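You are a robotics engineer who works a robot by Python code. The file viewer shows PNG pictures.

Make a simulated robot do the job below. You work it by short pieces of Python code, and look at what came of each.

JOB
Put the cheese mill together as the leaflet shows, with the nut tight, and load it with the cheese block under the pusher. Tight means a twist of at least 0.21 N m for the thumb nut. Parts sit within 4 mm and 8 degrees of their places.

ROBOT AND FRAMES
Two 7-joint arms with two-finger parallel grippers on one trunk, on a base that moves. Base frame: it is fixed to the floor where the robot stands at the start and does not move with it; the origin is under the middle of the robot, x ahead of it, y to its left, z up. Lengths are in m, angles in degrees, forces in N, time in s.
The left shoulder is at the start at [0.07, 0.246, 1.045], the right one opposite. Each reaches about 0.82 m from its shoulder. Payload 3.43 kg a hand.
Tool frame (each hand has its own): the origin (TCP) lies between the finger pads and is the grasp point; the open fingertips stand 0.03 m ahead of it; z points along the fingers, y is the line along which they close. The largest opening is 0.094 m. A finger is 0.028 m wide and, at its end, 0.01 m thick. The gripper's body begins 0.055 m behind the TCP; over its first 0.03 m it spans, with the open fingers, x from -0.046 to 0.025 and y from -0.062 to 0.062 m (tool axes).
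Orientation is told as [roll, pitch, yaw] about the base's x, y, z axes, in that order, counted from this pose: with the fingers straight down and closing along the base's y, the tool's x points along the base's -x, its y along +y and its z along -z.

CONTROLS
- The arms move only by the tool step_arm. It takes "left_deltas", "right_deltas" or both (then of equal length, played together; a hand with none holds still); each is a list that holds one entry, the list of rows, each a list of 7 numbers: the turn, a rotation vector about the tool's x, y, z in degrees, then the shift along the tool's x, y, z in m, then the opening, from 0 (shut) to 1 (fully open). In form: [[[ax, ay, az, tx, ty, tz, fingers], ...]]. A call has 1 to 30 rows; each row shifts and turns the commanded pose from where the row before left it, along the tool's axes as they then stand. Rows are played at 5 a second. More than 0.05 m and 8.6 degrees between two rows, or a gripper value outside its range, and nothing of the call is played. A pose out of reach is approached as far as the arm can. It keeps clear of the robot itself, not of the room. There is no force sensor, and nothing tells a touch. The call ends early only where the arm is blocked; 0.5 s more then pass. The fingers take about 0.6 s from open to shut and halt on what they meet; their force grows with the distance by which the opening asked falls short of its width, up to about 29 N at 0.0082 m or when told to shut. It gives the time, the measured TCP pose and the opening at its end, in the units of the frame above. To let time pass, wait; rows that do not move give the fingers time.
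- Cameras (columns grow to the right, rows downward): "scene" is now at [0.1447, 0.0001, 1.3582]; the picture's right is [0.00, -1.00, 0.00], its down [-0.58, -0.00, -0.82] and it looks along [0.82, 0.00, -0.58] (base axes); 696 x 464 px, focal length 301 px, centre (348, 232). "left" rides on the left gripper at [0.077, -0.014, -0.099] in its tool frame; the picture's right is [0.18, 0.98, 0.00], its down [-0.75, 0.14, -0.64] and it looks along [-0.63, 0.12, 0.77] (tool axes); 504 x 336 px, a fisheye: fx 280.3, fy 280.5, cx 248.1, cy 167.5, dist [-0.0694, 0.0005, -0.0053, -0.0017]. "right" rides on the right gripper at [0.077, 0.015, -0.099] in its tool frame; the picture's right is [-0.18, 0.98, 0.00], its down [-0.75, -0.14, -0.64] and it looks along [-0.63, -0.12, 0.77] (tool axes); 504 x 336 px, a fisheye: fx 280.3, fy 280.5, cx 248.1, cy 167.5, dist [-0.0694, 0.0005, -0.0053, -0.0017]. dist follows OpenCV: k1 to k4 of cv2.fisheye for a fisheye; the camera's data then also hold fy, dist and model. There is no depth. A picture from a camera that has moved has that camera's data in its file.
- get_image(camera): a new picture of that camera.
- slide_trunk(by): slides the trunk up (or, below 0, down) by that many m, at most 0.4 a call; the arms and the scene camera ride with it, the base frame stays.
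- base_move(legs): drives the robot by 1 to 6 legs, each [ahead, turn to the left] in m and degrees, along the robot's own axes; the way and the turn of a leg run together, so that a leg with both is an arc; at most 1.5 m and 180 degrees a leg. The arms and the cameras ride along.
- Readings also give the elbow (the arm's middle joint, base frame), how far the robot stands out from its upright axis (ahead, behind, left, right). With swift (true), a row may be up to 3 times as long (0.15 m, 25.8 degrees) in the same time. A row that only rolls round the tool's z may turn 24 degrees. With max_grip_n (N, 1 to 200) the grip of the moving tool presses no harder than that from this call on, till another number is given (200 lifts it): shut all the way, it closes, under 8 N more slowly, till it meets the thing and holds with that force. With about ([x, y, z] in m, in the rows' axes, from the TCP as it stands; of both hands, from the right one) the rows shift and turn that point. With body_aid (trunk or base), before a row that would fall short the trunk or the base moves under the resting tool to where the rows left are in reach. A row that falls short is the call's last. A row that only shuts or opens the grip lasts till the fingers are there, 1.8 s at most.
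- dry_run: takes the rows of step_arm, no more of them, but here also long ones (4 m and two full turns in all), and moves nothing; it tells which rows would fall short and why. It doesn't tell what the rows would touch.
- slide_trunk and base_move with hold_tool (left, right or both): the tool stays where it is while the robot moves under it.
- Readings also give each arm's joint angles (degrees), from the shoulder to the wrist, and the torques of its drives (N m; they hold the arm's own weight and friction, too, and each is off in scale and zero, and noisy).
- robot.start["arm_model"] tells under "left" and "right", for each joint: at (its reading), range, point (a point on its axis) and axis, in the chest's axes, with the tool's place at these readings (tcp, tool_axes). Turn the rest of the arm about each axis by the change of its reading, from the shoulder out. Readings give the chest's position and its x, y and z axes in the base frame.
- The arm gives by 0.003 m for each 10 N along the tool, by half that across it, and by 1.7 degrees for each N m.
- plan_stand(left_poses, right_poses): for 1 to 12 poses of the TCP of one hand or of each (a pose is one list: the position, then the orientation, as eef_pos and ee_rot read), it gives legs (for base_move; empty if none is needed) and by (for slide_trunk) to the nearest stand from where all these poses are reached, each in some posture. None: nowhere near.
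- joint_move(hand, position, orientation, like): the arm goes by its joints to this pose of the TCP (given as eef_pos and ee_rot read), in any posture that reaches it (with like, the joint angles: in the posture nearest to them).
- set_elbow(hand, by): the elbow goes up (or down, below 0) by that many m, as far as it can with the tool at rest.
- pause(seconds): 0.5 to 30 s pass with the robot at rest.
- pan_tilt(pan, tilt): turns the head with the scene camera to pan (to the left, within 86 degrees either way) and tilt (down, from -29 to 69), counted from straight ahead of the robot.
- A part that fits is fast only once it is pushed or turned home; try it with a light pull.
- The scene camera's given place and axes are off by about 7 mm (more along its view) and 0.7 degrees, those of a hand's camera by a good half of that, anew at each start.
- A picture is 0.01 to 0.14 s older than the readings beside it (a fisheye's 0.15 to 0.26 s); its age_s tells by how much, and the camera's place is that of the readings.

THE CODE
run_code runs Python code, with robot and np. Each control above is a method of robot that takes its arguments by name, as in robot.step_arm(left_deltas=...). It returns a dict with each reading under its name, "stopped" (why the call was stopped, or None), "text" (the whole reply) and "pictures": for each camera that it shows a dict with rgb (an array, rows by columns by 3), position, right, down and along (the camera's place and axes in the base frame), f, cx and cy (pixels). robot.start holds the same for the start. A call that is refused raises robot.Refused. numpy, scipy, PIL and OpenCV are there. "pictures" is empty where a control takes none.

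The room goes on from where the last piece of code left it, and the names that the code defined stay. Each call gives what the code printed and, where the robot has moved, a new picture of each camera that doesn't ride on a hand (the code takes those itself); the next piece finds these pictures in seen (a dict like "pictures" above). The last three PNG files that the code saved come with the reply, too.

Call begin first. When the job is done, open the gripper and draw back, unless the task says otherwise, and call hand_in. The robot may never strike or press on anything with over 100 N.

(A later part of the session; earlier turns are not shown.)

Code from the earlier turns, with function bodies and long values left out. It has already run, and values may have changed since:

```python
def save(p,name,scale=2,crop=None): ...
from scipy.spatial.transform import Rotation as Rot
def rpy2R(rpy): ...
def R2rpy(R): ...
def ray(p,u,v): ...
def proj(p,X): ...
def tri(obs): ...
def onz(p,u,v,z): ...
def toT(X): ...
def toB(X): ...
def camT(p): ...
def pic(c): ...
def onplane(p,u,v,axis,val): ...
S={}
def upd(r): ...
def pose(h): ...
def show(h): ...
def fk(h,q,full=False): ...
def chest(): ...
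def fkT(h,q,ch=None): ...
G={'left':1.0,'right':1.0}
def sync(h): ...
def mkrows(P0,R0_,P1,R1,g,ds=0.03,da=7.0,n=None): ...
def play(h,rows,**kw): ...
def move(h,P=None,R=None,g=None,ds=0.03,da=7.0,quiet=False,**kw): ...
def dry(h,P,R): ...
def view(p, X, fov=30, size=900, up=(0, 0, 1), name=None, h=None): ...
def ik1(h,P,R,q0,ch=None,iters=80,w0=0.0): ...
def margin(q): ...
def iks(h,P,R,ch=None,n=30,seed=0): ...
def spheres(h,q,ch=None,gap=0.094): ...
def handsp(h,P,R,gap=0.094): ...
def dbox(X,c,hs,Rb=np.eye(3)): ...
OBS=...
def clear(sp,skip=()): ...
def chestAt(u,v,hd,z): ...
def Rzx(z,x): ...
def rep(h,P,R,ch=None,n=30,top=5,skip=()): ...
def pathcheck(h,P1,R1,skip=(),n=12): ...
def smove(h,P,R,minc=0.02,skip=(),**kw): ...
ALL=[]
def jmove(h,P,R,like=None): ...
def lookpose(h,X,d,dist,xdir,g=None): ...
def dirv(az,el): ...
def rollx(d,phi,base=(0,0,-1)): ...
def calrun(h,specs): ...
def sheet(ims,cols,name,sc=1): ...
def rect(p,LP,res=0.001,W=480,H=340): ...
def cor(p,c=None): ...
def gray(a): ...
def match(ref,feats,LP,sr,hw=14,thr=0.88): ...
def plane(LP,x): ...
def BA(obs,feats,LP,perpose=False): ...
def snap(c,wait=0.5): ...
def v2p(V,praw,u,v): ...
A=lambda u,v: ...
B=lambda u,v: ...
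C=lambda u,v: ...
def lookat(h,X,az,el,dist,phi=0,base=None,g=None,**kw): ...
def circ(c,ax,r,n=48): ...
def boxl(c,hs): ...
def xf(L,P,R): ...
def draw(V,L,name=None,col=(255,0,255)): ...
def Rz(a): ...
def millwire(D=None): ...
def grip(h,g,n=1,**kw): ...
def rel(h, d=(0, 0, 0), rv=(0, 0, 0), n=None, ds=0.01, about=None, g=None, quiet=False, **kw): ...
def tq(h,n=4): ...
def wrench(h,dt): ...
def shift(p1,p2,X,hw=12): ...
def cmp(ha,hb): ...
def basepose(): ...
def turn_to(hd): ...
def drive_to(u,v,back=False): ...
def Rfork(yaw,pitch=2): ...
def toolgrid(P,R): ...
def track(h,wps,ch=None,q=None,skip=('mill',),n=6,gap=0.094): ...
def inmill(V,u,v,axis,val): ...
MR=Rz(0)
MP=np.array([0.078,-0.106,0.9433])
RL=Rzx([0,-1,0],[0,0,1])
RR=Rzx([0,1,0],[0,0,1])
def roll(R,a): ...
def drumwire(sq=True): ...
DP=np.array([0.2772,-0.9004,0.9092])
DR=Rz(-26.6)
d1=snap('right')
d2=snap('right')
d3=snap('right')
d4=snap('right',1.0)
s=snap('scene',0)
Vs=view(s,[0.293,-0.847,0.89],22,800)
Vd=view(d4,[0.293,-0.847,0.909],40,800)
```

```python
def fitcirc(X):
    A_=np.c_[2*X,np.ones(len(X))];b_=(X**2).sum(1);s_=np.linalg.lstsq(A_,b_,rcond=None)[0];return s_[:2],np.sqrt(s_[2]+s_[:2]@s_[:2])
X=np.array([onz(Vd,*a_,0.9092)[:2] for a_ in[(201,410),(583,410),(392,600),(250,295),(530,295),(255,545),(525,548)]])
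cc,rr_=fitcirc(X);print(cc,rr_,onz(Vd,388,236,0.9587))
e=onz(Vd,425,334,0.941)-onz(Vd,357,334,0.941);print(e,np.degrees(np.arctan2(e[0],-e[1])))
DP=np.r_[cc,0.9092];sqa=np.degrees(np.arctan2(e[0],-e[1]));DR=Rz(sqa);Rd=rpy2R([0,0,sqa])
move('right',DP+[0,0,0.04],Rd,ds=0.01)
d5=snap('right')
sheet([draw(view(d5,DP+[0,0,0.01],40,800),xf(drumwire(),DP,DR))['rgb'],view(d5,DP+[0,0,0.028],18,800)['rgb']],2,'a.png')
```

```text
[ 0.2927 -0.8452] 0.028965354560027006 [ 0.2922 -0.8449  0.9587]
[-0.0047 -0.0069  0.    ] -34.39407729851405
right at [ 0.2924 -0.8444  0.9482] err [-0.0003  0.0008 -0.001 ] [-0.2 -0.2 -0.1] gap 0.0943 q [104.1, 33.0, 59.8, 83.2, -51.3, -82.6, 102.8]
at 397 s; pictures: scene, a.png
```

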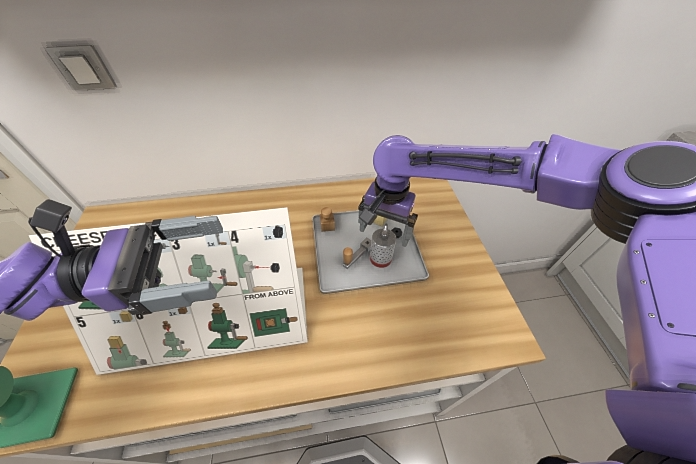

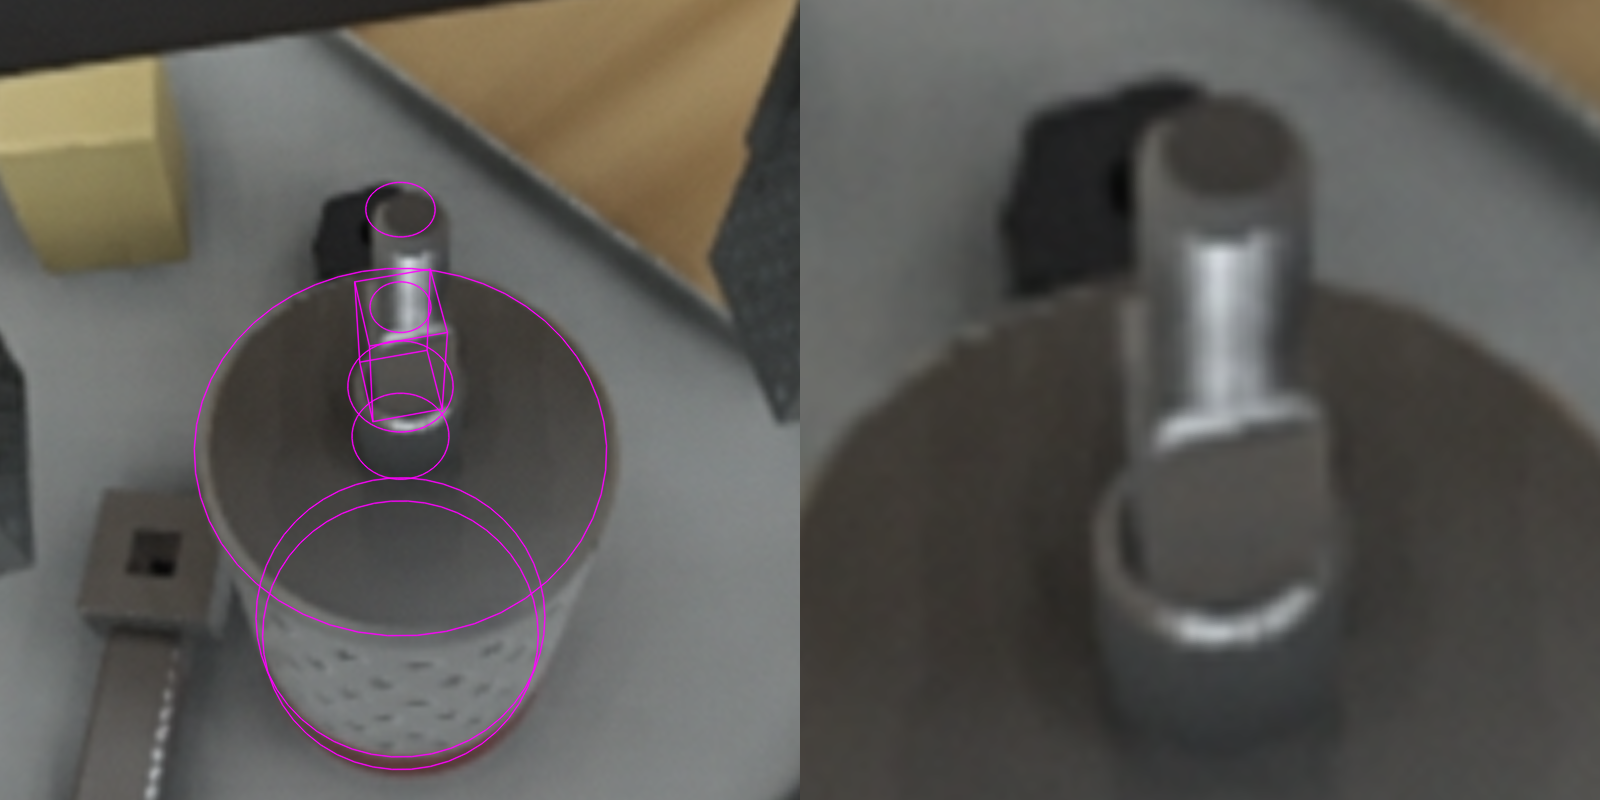

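```python
Vd=view(d5,DP+[0,0,0.01],40,800)
X=np.array([onz(Vd,*a_,0.9092)[:2] for a_ in[(205,450),(620,450),(412,642),(262,330),(558,325),(262,580),(560,580)]])
cc,rr_=fitcirc(X);print(cc,rr_)
P,R=pose('right');d=np.r_[cc-P[:2],0.9135-P[2]];rel('right',d,ds=0.01)
d6=snap('right')
grip('right',0.0,max_grip_n=200)
rel('right',[0,0,0.03],ds=0.01);rel('right',[-0.02,-0.02,0.10],ds=0.02)
d7=snap('right');print(S['right_finger_gap'])
def intool(p):
    # the same picture with the camera told in its own tool frame
    P,R=p['tool'];q=dict(p);h=p['cam']
    q['position']=CT[h][0];q['right'],q['down'],q['along']=CT[h][1].T;return q
CT={}
for h in('left','right'):
    L=[cor(p_) for p_ in ALL if p_.get('cam')==h and 'tool' in p_]
    ps=np.array([p_['tool'][1].T@(p_['position']-p_['tool'][0]) for p_ in L])
    Rs=Rot.from_matrix([p_['tool'][1].T@np.c_[p_['right'],p_['down'],p_['along']] for p_ in L])
    CT[h]=(np.median(ps,0),Rs.mean().as_matrix());print(h,CT[h][0],ps.std(0),np.degrees((Rs*Rs.mean().inv()).as_rotvec().std(0)))
Vt=view(intool(d7),[0,0,0.0],60,900,up=(0,0,-1))
draw(Vt,xf(drumwire(),np.array([0,0,0.0043]),np.diag([-1.,1,-1])),'a.png');
```

```text
[ 0.2911 -0.846 ] 0.028764180464955325
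right moved [  0.2748  -1.317  -36.4   ] mm; at [ 0.2927 -0.8458  0.9122] gap 0.0943
right gap 0.0582
right moved [-1.0719 -0.6489 31.8   ] mm; at [ 0.2917 -0.8466  0.9439] gap 0.0582
right moved [-20.5241 -19.7576  99.    ] mm; at [ 0.2712 -0.8664  1.0429] gap 0.0582
0.0582
left [ 0.0826 -0.0156 -0.0981] [0.0013 0.0009 0.0011] [0.0906 0.0512 0.0396]
right [ 0.0691  0.0133 -0.0967] [0.0007 0.0008 0.0008] [0.0762 0.0873 0.0695]
at 404 s; pictures: scene, a.png
```

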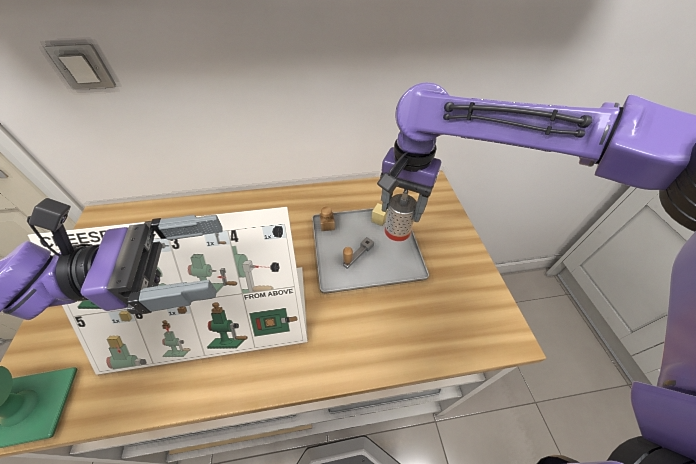

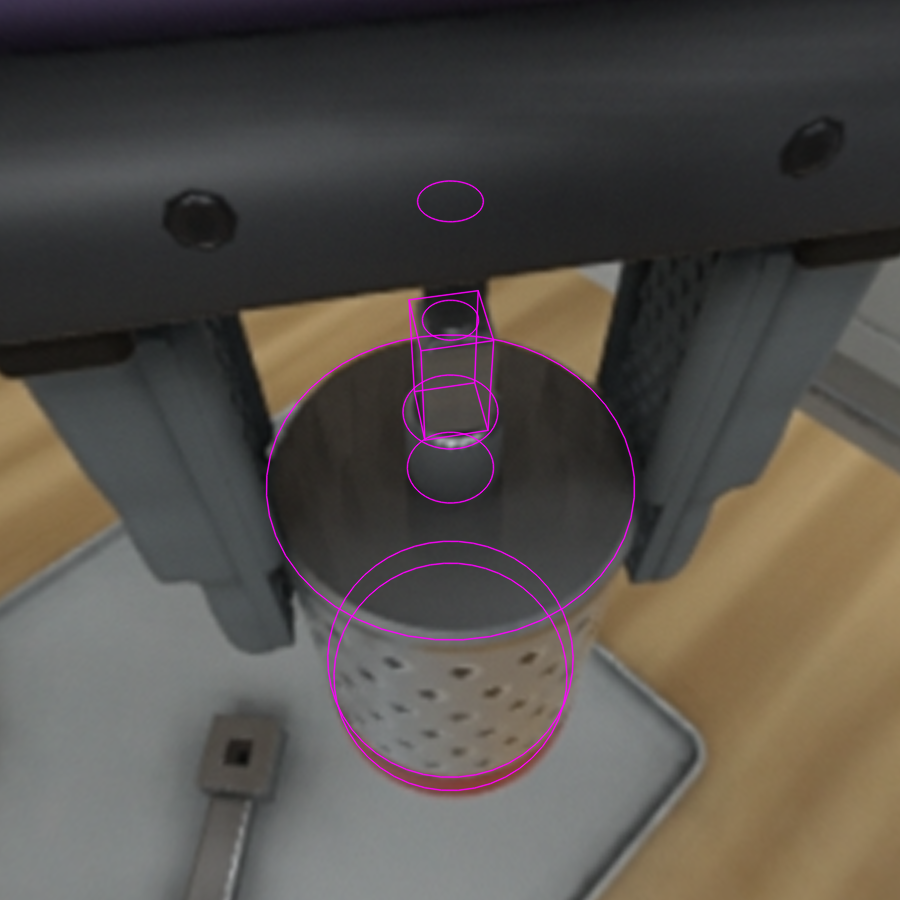

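```python
del OBS['drum']
PH=np.array([0.09,-0.73,1.10])
smove('left',[0.09,-0.50,1.12],RL)
track('right',[([0.18,-0.88,1.10],rpy2R([0,-20,30])),([0.12,-0.82,1.11],Rzx([0.3,0.8,-0.4],[-0.6,0.3,0.6])),(PH,RR)]);
```

```text
path {'leaf': 0.078, 'table': 0.241, 'wall': 0.443, 'shelf': 0.233, 'mill': 0.086, 'door': 0.586, 'strut': 0.094} margin 11 [158.  95.  10. 129.  10. -61.  98.]
left at [ 0.0892 -0.501   1.1215] err [-0.0008 -0.001   0.0015] [0.1 0.1 0.1] gap 0.0937 q [153.9, 94.0, 12.6, 129.1, 11.3, -60.6, 96.0]
[ 0.18 -0.88  1.1 ] [120.  70.  72. 126. -58. -89.  52.] m 18 [('shelf', 0.105), ('leaf', 0.157), ('table', 0.202)] elb [-0.09 -1.17  1.26]
[ 0.12 -0.82  1.11] [112.  94.  67. 139. -41. -40.  95.] m 5 [('leaf', 0.171), ('shelf', 0.184), ('table', 0.226)] elb [-0.2  -1.2   1.19]
[ 0.09 -0.73  1.1 ] [ 95.  74.  65. 132.  22. -40.  72.] m 6 [('leaf', 0.113), ('strut', 0.172), ('table', 0.221)] elb [-0.1  -1.18  1.2 ]
at 405 s; pictures: scene
```

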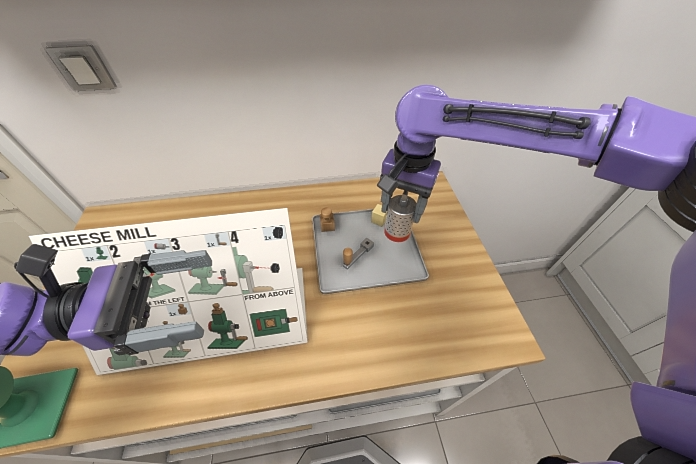

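```python
PH=np.array([0.125,-0.745,1.10])
smove('right',[0.22,-0.88,1.10],rpy2R([0,-15,30]))
smove('right',[0.17,-0.83,1.10],Rzx([0.2,0.8,-0.4],[-0.6,0.3,0.6]))
smove('right',PH,RR)
smove('left',[0.125,-0.57,1.10],RL)
e1=snap('left');e2=snap('right');s=snap('scene',0)
DinR=(np.array([0,0,0.0043]),np.diag([-1.,1,-1]))
def held(h,T): P,R=pose(h);return P+R@T[0],R@T[1]
Dw=held('right',DinR)
sheet([draw(view(e1,Dw[0]+[0,0.085,0],50,800),xf(drumwire(),*Dw))['rgb'],draw(view(s,Dw[0]+[0,0.07,0],35,800),xf(drumwire(),*Dw))['rgb']],2,'a.png')
```

```text
path {'leaf': 0.161, 'table': 0.198, 'wall': 0.298, 'shelf': 0.097, 'mill': 0.651, 'door': 0.964, 'strut': 0.255} margin 30 [117.  61.  74. 114. -53. -93.  50.]
right at [ 0.2204 -0.88    1.1011] err [0.0004 0.     0.0011] [ 0.  -0.   0.1] gap 0.0582 q [116.7, 60.7, 74.0, 113.7, -53.2, -92.9, 49.7]
path {'leaf': 0.164, 'table': 0.233, 'wall': 0.363, 'shelf': 0.129, 'mill': 0.653, 'door': 0.984, 'strut': 0.25} margin 20 [106.  83.  70. 124. -25. -47.  82.]
right at [ 0.1689 -0.8296  1.0998] err [-0.0011  0.0004 -0.0002] [ 0.1  0.1 -0.1] gap 0.0579 q [105.8, 82.8, 70.6, 124.2, -25.0, -46.2, 81.8]
path {'leaf': 0.11, 'table': 0.221, 'wall': 0.407, 'shelf': 0.234, 'mill': 0.567, 'door': 0.926, 'strut': 0.178} margin 20 [ 90.  72.  72. 124.  20. -45.  78.]
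right at [ 0.1256 -0.7462  1.1008] err [ 0.0006 -0.0012  0.0008] [ 0.1 -0.3  0. ] gap 0.0579 q [90.8, 72.1, 71.3, 123.9, 21.0, -45.7, 77.6]
path {'leaf': 0.049, 'table': 0.221, 'wall': 0.438, 'shelf': 0.256, 'mill': 0.094, 'door': 0.591, 'strut': 0.056} margin 15 [126.  63.  32. 124.  46. -54.  62.]
left at [ 0.1243 -0.5709  1.0995] err [-0.0007 -0.0009 -0.0005] [0.2 0.1 0.1] gap 0.0937 q [126.2, 63.1, 32.2, 124.0, 46.2, -53.3, 61.8]
at 415 s; pictures: scene, a.png
```

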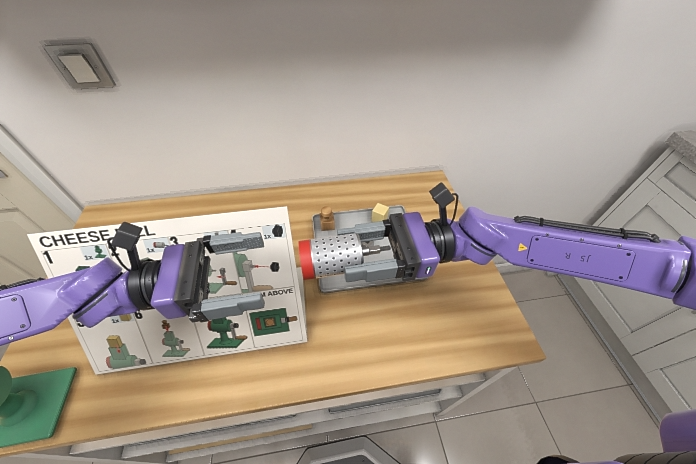

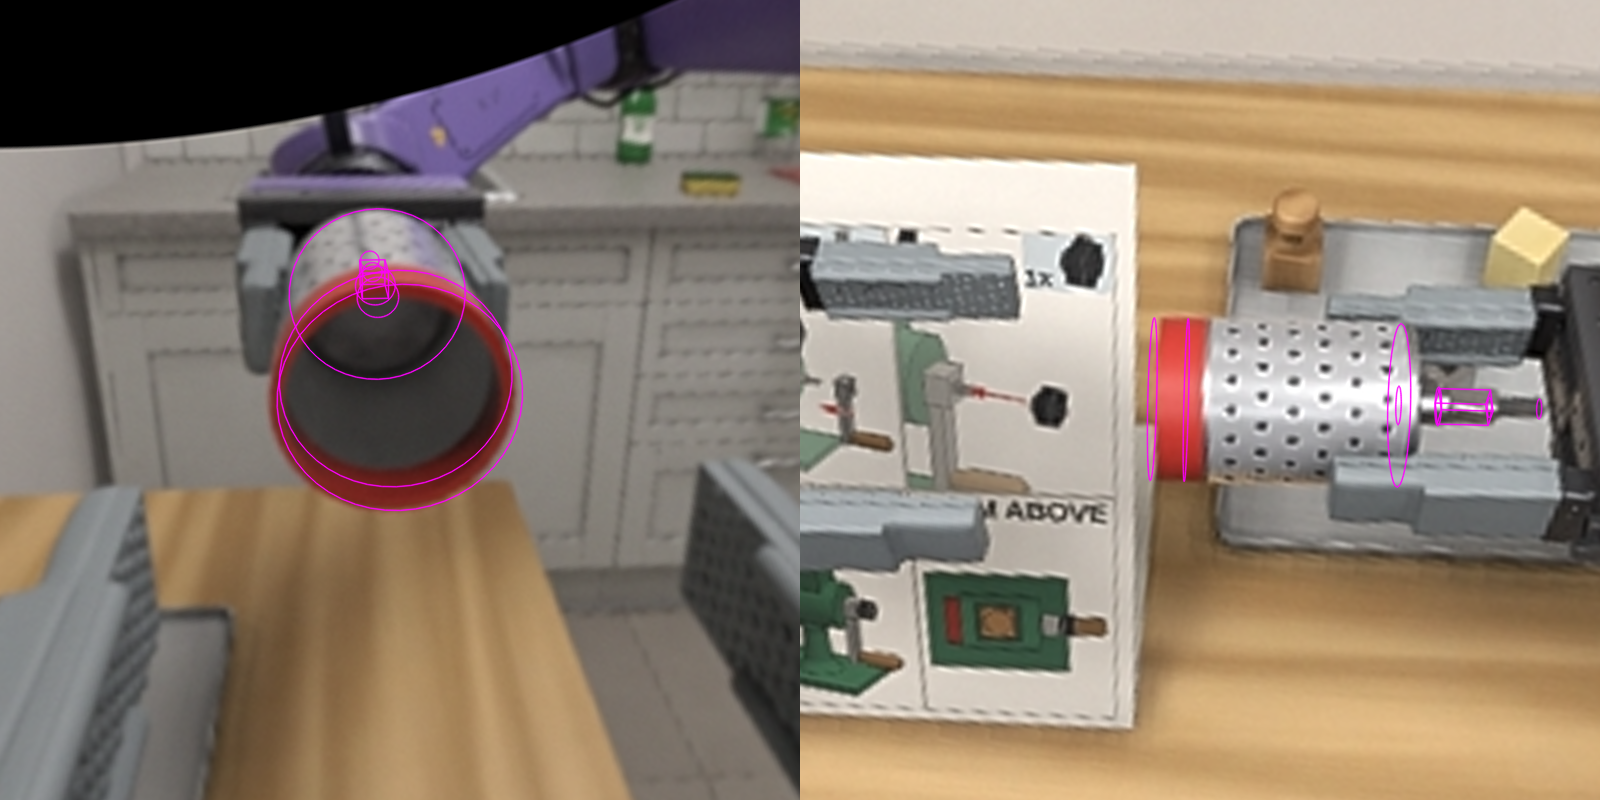

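```python
P,R=pose('left');rel('left',[0.1262-P[0],-0.652-P[1],1.1005-P[2]],ds=0.012)
e3=snap('left')
grip('left',0.0,max_grip_n=200)
grip('right',1.0)
rel('right',[0,-0.11,0],ds=0.02)
e4=snap('left');e5=snap('right');s=snap('scene',0)
DinL=(np.array([0,0,0.091]),np.eye(3))
Dw=held('left',DinL)
sheet([draw(view(intool(e4),[0,0,0.04],55,800,up=(1,0,0)),xf(drumwire(),*DinL))['rgb'],draw(view(e5,Dw[0]+[0,-0.01,0],32,800),xf(drumwire(),*Dw))['rgb']],2,'a.png')
```

```text
left moved [  2.7714 -80.5231   1.4   ] mm; at [ 0.1275 -0.6513  1.1003] gap 0.0937
left gap 0.0579
right gap 0.0939
right moved [   1.9642 -108.7479   -0.7   ] mm; at [ 0.127  -0.8551  1.0999] gap 0.0939
at 422 s; pictures: scene, a.png
```

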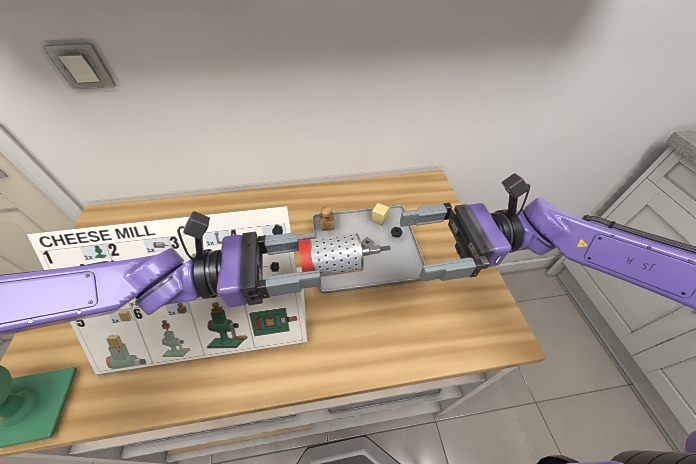

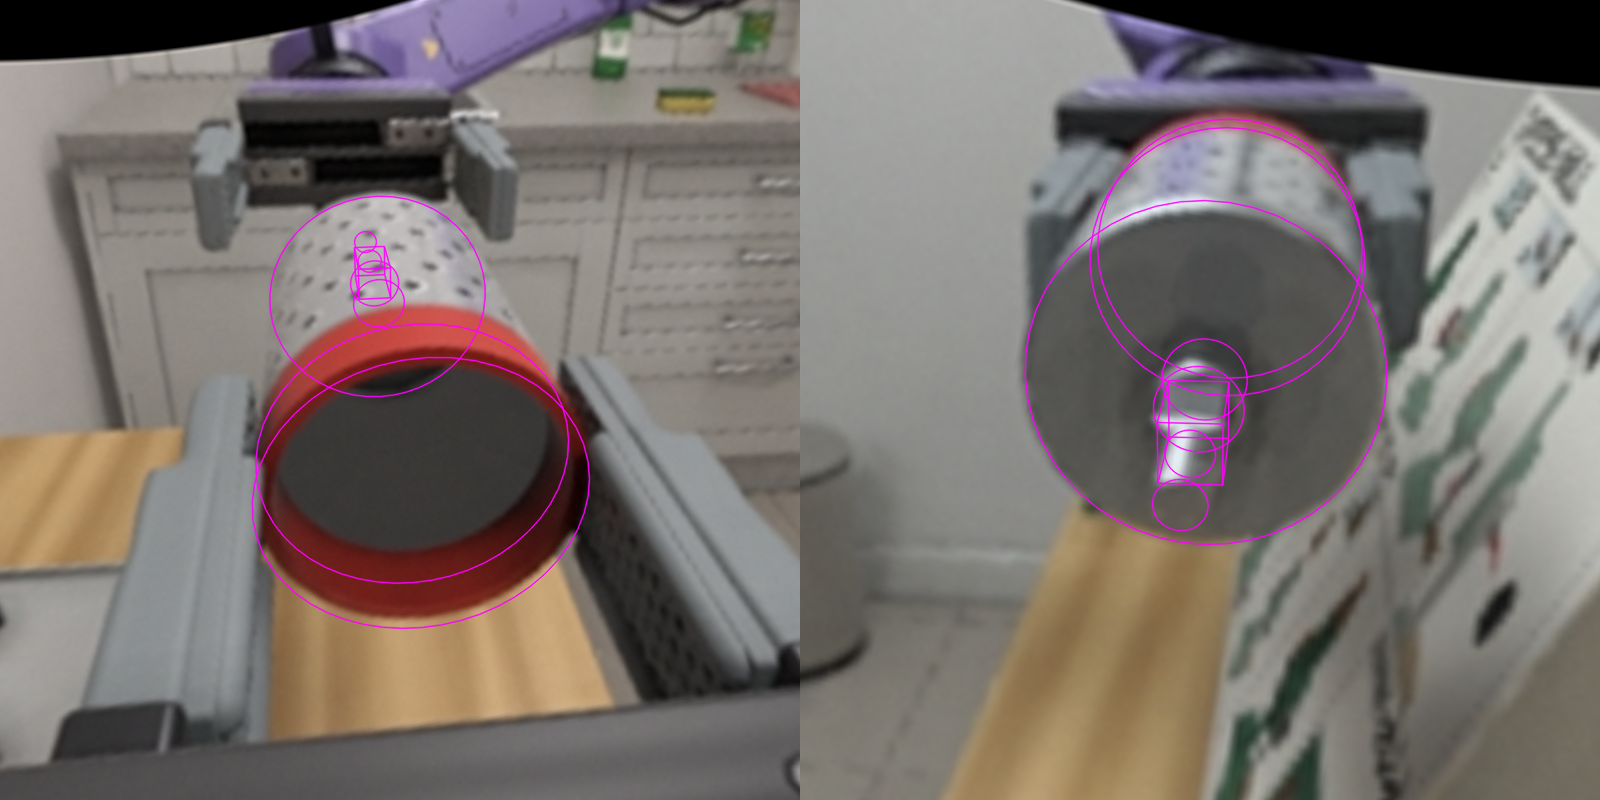

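```python
smove('left',[0.10,-0.56,1.13],RL)
def crankwire():
    return boxl([0,0,-0.009],[0.01275,0.01275,0.009])+boxl([0,0,0],[0.005,0.005,0])[:1]+boxl([0.0505,0,-0.0135],[0.038,0.0065,0.0045])[1:2]+[circ([0.0785,0,0.043],[0,0,1],0.012)]
CP=np.array([0.3352,-0.8188,0.8402]);ca=129.3;CR=Rz(ca)
smove('right',[0.19,-0.87,1.09],Rzx([0.2,0.8,-0.4],[-0.6,0.3,0.6]))
smove('right',[0.26,-0.88,1.06],rpy2R([0,-12,60]))
Rc=rpy2R([0,0,ca])
smove('right',CP+[0,0,0.12],Rc)
c1=snap('right')
draw(view(c1,CP+CR@[0.025,0,0],45,1000),xf(crankwire(),CP,CR),'a.png');
```

```text
path {'leaf': 0.052, 'table': 0.225, 'wall': 0.441, 'shelf': 0.254, 'mill': 0.135, 'door': 0.623, 'strut': 0.059} margin 14 [139.  71.  25. 130.  39. -51.  69.]
left at [ 0.0993 -0.5596  1.128 ] err [-0.0007  0.0004 -0.002 ] [-0.1  0.   0.3] gap 0.0579 q [138.5, 70.9, 25.2, 130.6, 39.0, -51.0, 69.4]
path {'leaf': 0.191, 'table': 0.215, 'wall': 0.385, 'shelf': 0.222, 'mill': 0.677, 'door': 1.007, 'strut': 0.274} margin 26 [103.  84.  73. 117. -19. -53.  77.]
right at [ 0.1891 -0.8714  1.0909] err [-0.0009 -0.0014  0.0009] [0.1 0.1 0.3] gap 0.0939 q [104.2, 84.0, 71.3, 117.2, -18.1, -54.1, 76.6]
path {'leaf': 0.17, 'table': 0.198, 'wall': 0.305, 'shelf': 0.099, 'mill': 0.671, 'door': 0.989, 'strut': 0.256} margin 31 [105.  54.  79. 100. -50. -93.  12.]
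right at [ 0.2587 -0.8794  1.0596] err [-0.0013  0.0006 -0.0004] [-0.   0.1 -0.2] gap 0.0939 q [103.8, 54.3, 80.8, 99.5, -50.1, -94.8, 13.1]
path {'leaf': 0.131, 'table': 0.111, 'wall': 0.228, 'shelf': 0.105, 'mill': 0.641, 'door': 0.888, 'strut': 0.192} margin 46 [  88.   27.   86.   68.  -58. -102.  -57.]
right at [ 0.3369 -0.8197  0.9596] err [ 0.0017 -0.0009 -0.0006] [-0.1  0.1 -0.1] gap 0.0939 q [87.4, 27.0, 86.2, 67.6, -58.6, -101.9, -56.7]
at 433 s; pictures: scene, a.png
```

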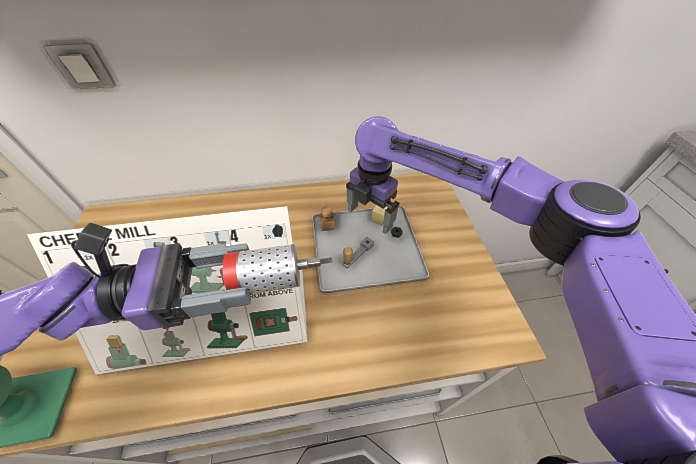

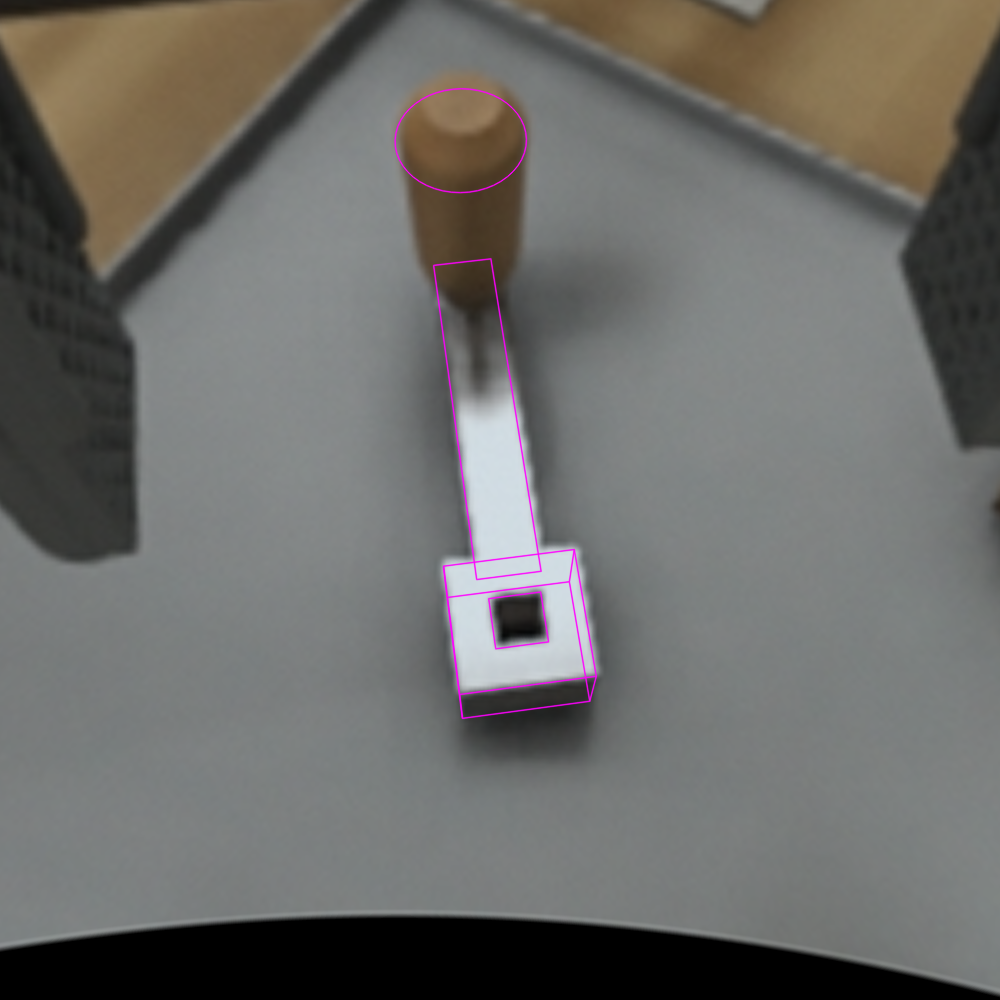

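```python
G['right']=0.55
move('right',CP+[0,0,0.045],Rc,ds=0.015)
c2=snap('right')
move('right',CP+[0,0,0.0148],Rc,ds=0.008)
c3=snap('right')
P,R=pose('right')
CinR=(np.array([0,0,0.0148]),np.diag([-1.,1,-1]))
sheet([draw(view(c2,CP,45,800),xf(crankwire(),CP,CR))['rgb'],draw(view(intool(c3),[0,0,0.015],40,800,up=(0,0,-1)),xf(crankwire(),*CinR))['rgb']],2,'a.png')
```

```text
right at [ 0.3347 -0.8164  0.8844] err [-0.0005  0.0024 -0.0008] [ 0.1 -0.   0.3] gap 0.0514 q [78.9, 24.8, 86.8, 63.3, -67.5, -93.8, -62.0]
right at [ 0.3354 -0.8215  0.8552] err [ 0.0002 -0.0027  0.0002] [ 0.1  0.1 -0.2] gap 0.0514 q [76.7, 23.4, 85.4, 60.2, -69.4, -89.8, -64.5]
at 436 s; pictures: scene, a.png
```

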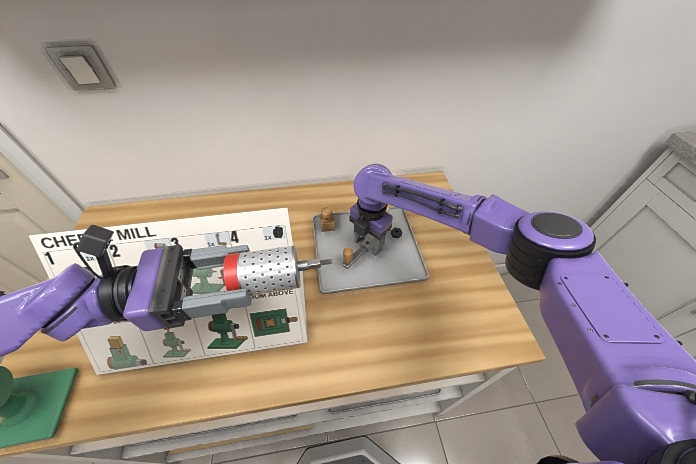

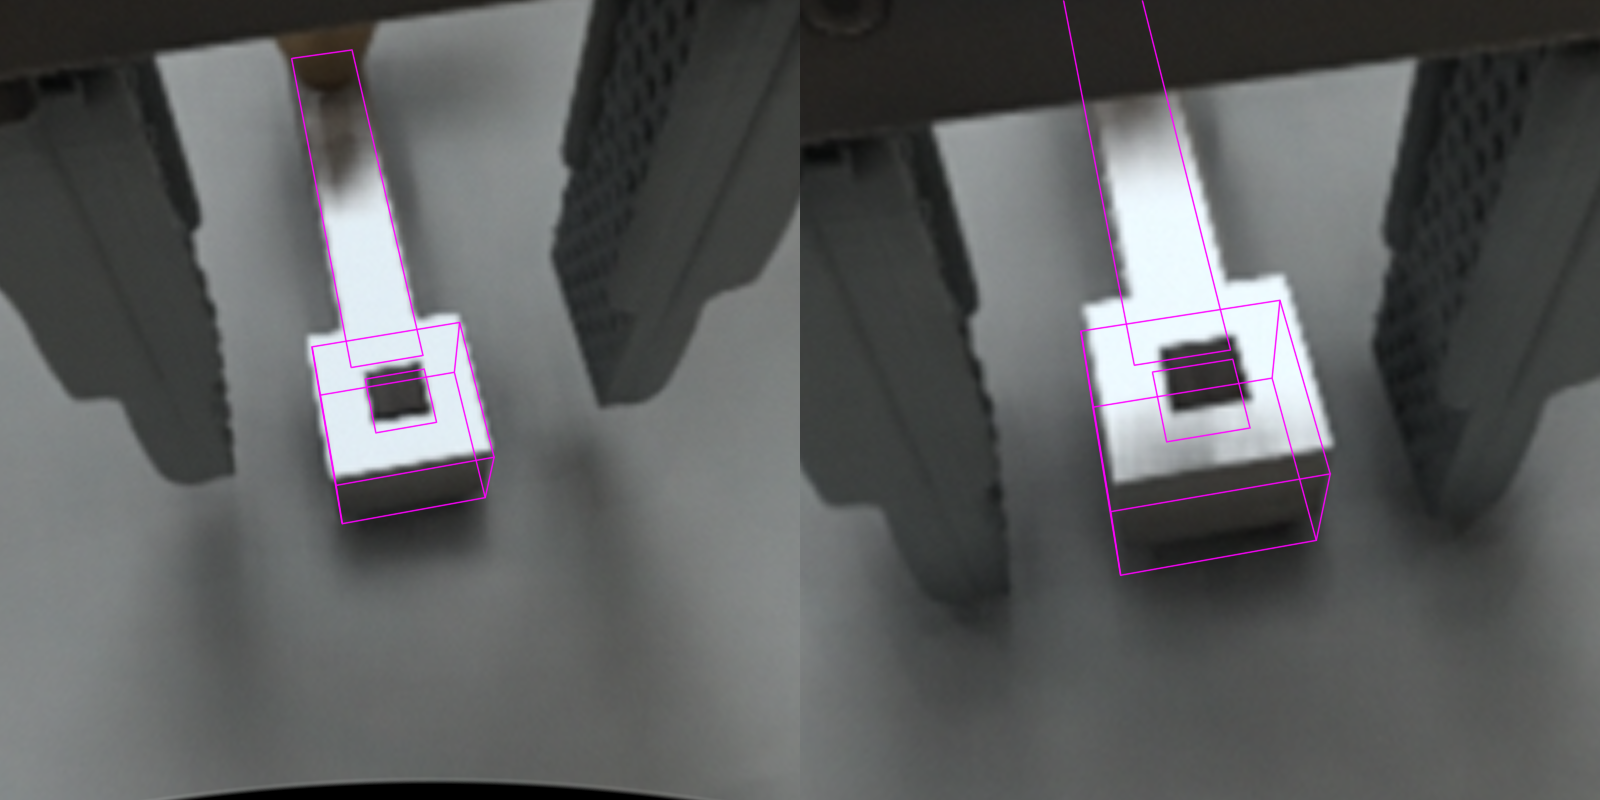

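```python
def trel(h,d=(0,0,0),rv=(0,0,0),n=1,g=None,**kw):
    if g is not None:G[h]=g
    rows=mkrows(np.zeros(3),np.eye(3),np.array(d,float),Rot.from_rotvec(np.radians(rv)).as_matrix(),G[h],n=n)
    return play(h,rows,**kw)
trel('right',[-0.0035,-0.0003,0],n=2)
c4=snap('right')
grip('right',0.0)
c5=snap('right')
rel('right',[0,0,0.02],ds=0.007);rel('right',[0,0,0.08],ds=0.02)
c6=snap('right')
sheet([draw(view(intool(p_),[0,0,0.015],35,700,up=(0,0,-1)),xf(crankwire(),*CinR))['rgb'] for p_ in(c4,c6)],2,'a.png')
```

```text
right gap 0.0255
right moved [ 0.2954 -0.2876 18.7   ] mm; at [ 0.3339 -0.8185  0.8757] gap 0.0255
right moved [-0.792   0.2296 81.3   ] mm; at [ 0.3331 -0.8183  0.957 ] gap 0.0255
at 442 s; pictures: scene, a.png
```

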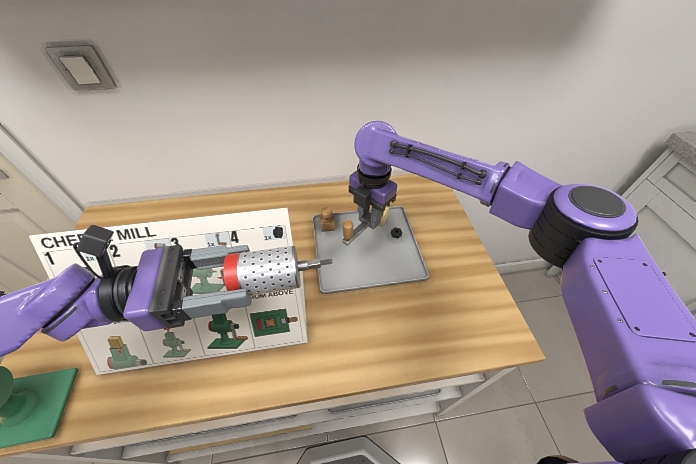

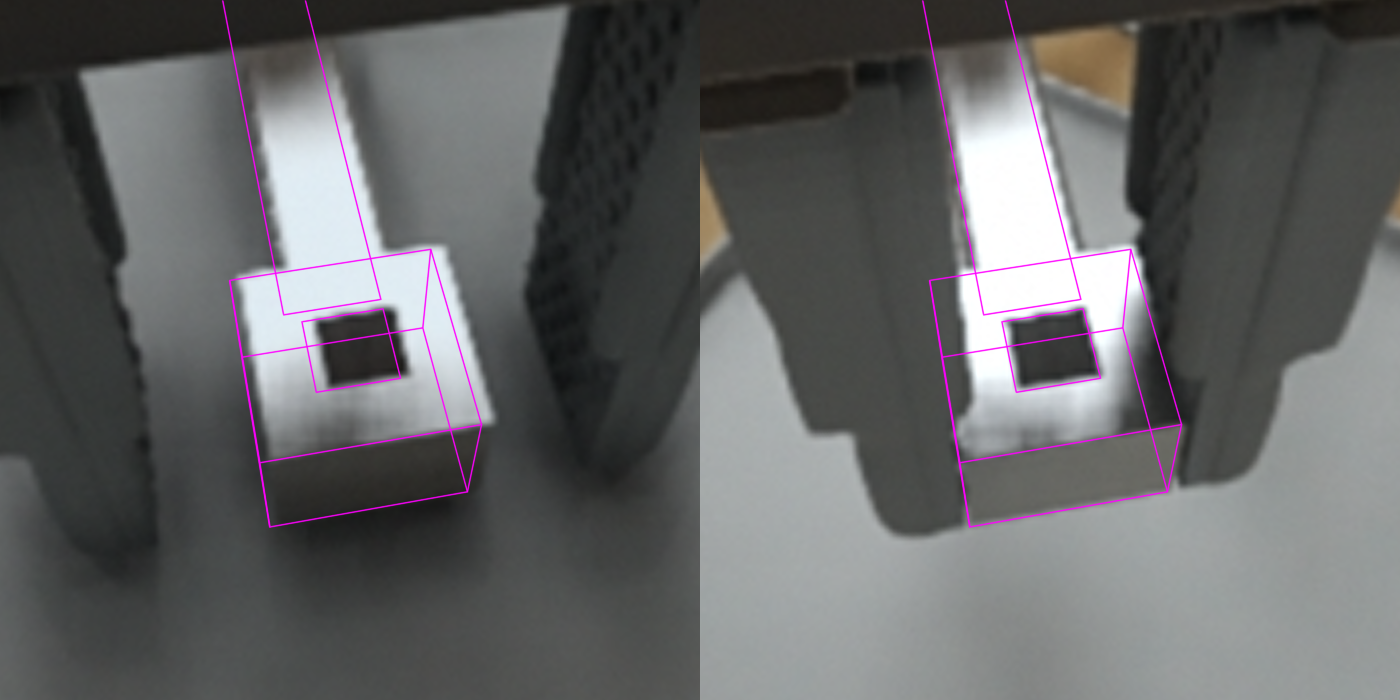

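```python
smove('right',[0.28,-0.87,1.06],rpy2R([0,-5,80]),da=6)
smove('right',[0.23,-0.89,1.10],rpy2R([0,-15,30]),da=6)
smove('right',[0.18,-0.88,1.13],Rzx([0.2,0.8,-0.4],[-0.6,0.3,0.6]),da=6)
smove('right',[0.12,-0.80,1.14],RR,da=6)
smove('left',[0.10,-0.50,1.14],RL)
c7=snap('right')
upd(robot.base_move(legs=[[-0.40,0]]));print(S['stands out'])
drive_to(-0.68,-0.106);turn_to(0);drive_to(-0.34,-0.106);turn_to(0)
upd(robot.pan_tilt(pan=0,tilt=60));print(basepose(),chest()[0]);show('left');show('right')
c8=snap('right');e6=snap('left')
sheet([draw(view(intool(c8),[0,0,0.015],35,700,up=(1,0,0)),xf(crankwire(),*CinR))['rgb'],draw(view(intool(e6),[0,0,0.04],55,700,up=(1,0,0)),xf(drumwire(),*DinL))['rgb']],2,'a.png')
```

```text
path {'leaf': 0.134, 'table': 0.117, 'wall': 0.239, 'shelf': 0.078, 'mill': 0.645, 'door': 0.894, 'strut': 0.197} margin 52 [ 102.   45.   83.   89.  -46. -105.   -3.]
right at [ 0.2779 -0.8692  1.0591] err [-0.0021  0.0008 -0.0009] [-0.4 -0.2  0.3] gap 0.0255 q [101.5, 45.4, 82.4, 89.9, -46.4, -105.0, -3.1]
path {'leaf': 0.181, 'table': 0.213, 'wall': 0.288, 'shelf': 0.083, 'mill': 0.685, 'door': 0.989, 'strut': 0.279} margin 33 [112.  61.  78. 111. -54. -95.  48.]
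right at [ 0.2317 -0.8893  1.1013] err [0.0017 0.0007 0.0013] [0.2 0.3 0.1] gap 0.0255 q [114.0, 60.6, 76.9, 110.4, -52.3, -95.0, 48.0]
path {'leaf': 0.209, 'table': 0.252, 'wall': 0.351, 'shelf': 0.115, 'mill': 0.704, 'door': 1.016, 'strut': 0.297} margin 25 [108.  87.  74. 119. -18. -59.  85.]
right at [ 0.1802 -0.8809  1.1285] err [ 0.0002 -0.0009 -0.0015] [ 0.2 -0.4 -0.3] gap 0.0255 q [111.9, 87.1, 70.2, 118.9, -17.8, -58.6, 83.7]
path {'leaf': 0.176, 'table': 0.261, 'wall': 0.397, 'shelf': 0.21, 'mill': 0.626, 'door': 0.987, 'strut': 0.248} margin 18 [104.  83.  66. 126.  19. -55.  92.]
right at [ 0.1188 -0.8008  1.1388] err [-0.0012 -0.0008 -0.0012] [-0.1  0.2 -0. ] gap 0.0255 q [105.0, 82.8, 64.5, 125.7, 18.8, -55.6, 91.9]
path {'leaf': 0.087, 'table': 0.251, 'wall': 0.465, 'shelf': 0.254, 'mill': 0.099, 'door': 0.584, 'strut': 0.095} margin 10 [160.  90.  10. 128.  17. -61.  96.]
left at [ 0.1022 -0.5021  1.1405] err [ 0.0022 -0.0021  0.0005] [-0.2 -0.2 -0.3] gap 0.0579 q [156.7, 85.6, 11.8, 127.2, 22.2, -61.5, 91.4]
[0.45, 0.272, 0.604, 0.599]
base [-0.671 -0.106 89.3  ]
base [-0.332 -0.106  0.5  ]
(np.float64(-0.3319897284440949), np.float64(-0.10621916120745893), 0.0) [-0.3328 -0.1045  1.195 ]
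left P [0.0438 0.0591 1.1395] rpy [-136.1   89.7  -46.2] gap 0.0579 q [156.8, 85.6, 11.6, 127.2, 22.2, -61.5, 91.3] elb [-0.2265  0.43    1.2104]
right P [ 0.063  -0.2425  1.1407] rpy [ -40.    89.7 -130. ] gap 0.0255 q [105.1, 82.8, 64.4, 125.6, 18.9, -55.9, 91.9] elb [-0.2018 -0.6351  1.1997]
at 475 s; pictures: scene, a.png
```

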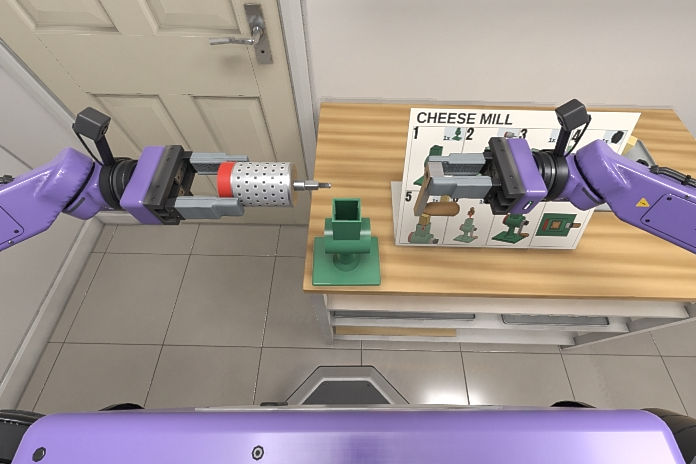

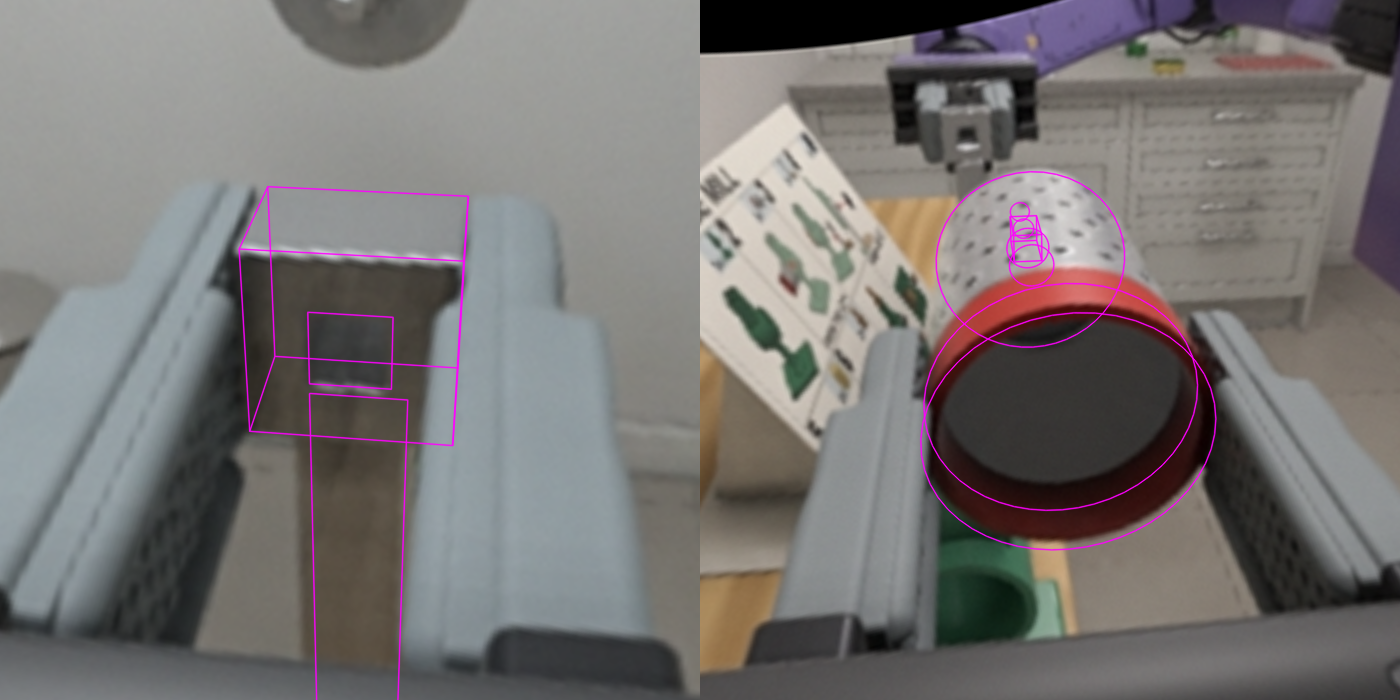

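```python
smove('left',[0.07,0.10,1.10],RL)
smove('left',MP+[0,0.20,0],RL)
smove('right',[0.06,-0.27,1.05],RR)
smove('right',MP+[-0.012,-0.17,0.0],RR,minc=0.012)
i1=snap('left');i2=snap('right');s=snap('scene',0)
Dw=held('left',DinL)
W=xf(drumwire(),*Dw)+xf(millwire(),MP,MR)
sheet([draw(view(i1,MP+[0,0.06,0],35,800),W)['rgb'],draw(view(i2,MP+[0,-0.04,0],40,800),W)['rgb']],2,'a.png')
draw(view(s,MP+[0,0.05,0],40,1300,h=700),W,'s.png');
```

```text
path {'leaf': 0.294, 'table': 0.282, 'wall': 0.495, 'shelf': 0.344, 'mill': 0.126, 'door': 0.446, 'strut': 0.373} margin 14 [146.  80.  14. 117.  31. -72.  84.]
left at [0.0695 0.0984 1.1017] err [-0.0005 -0.0016  0.0017] [-0.2 -0.2  0.2] gap 0.0579 q [144.4, 80.2, 15.8, 117.0, 30.8, -71.7, 84.7]
path {'leaf': 0.274, 'table': 0.138, 'wall': 0.487, 'shelf': 0.364, 'mill': 0.121, 'door': 0.438, 'strut': 0.376} margin 27 [103.  60.  28. 100.  51. -80.  56.]
left at [0.0788 0.0968 0.9412] err [ 0.0008  0.0028 -0.0021] [0.  0.2 0. ] gap 0.0579 q [102.5, 60.1, 28.4, 99.4, 51.0, -80.6, 56.2]
path {'leaf': 0.08, 'table': 0.171, 'wall': 0.504, 'shelf': 0.292, 'mill': 0.086, 'door': 0.597, 'strut': 0.1} margin 18 [ 96.  82.  58. 119.  23. -63.  78.]
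right at [ 0.0599 -0.2712  1.0494] err [-0.0001 -0.0012 -0.0006] [-0.1  0.1  0. ] gap 0.0255 q [96.9, 81.6, 57.4, 118.6, 22.7, -63.6, 78.7]
path {'leaf': 0.022, 'table': 0.064, 'wall': 0.499, 'shelf': 0.344, 'mill': 0.091, 'door': 0.608, 'strut': 0.094} margin 26 [ 83.  70.  55. 105.  33. -69.  61.]
right at [ 0.0675 -0.277   0.9426] err [ 0.0015 -0.001  -0.0007] [-0.2  0.2  0.1] gap 0.0255 q [84.1, 69.1, 53.5, 104.4, 33.4, -69.6, 61.3]
at 481 s; pictures: scene, a.png, s.png
```

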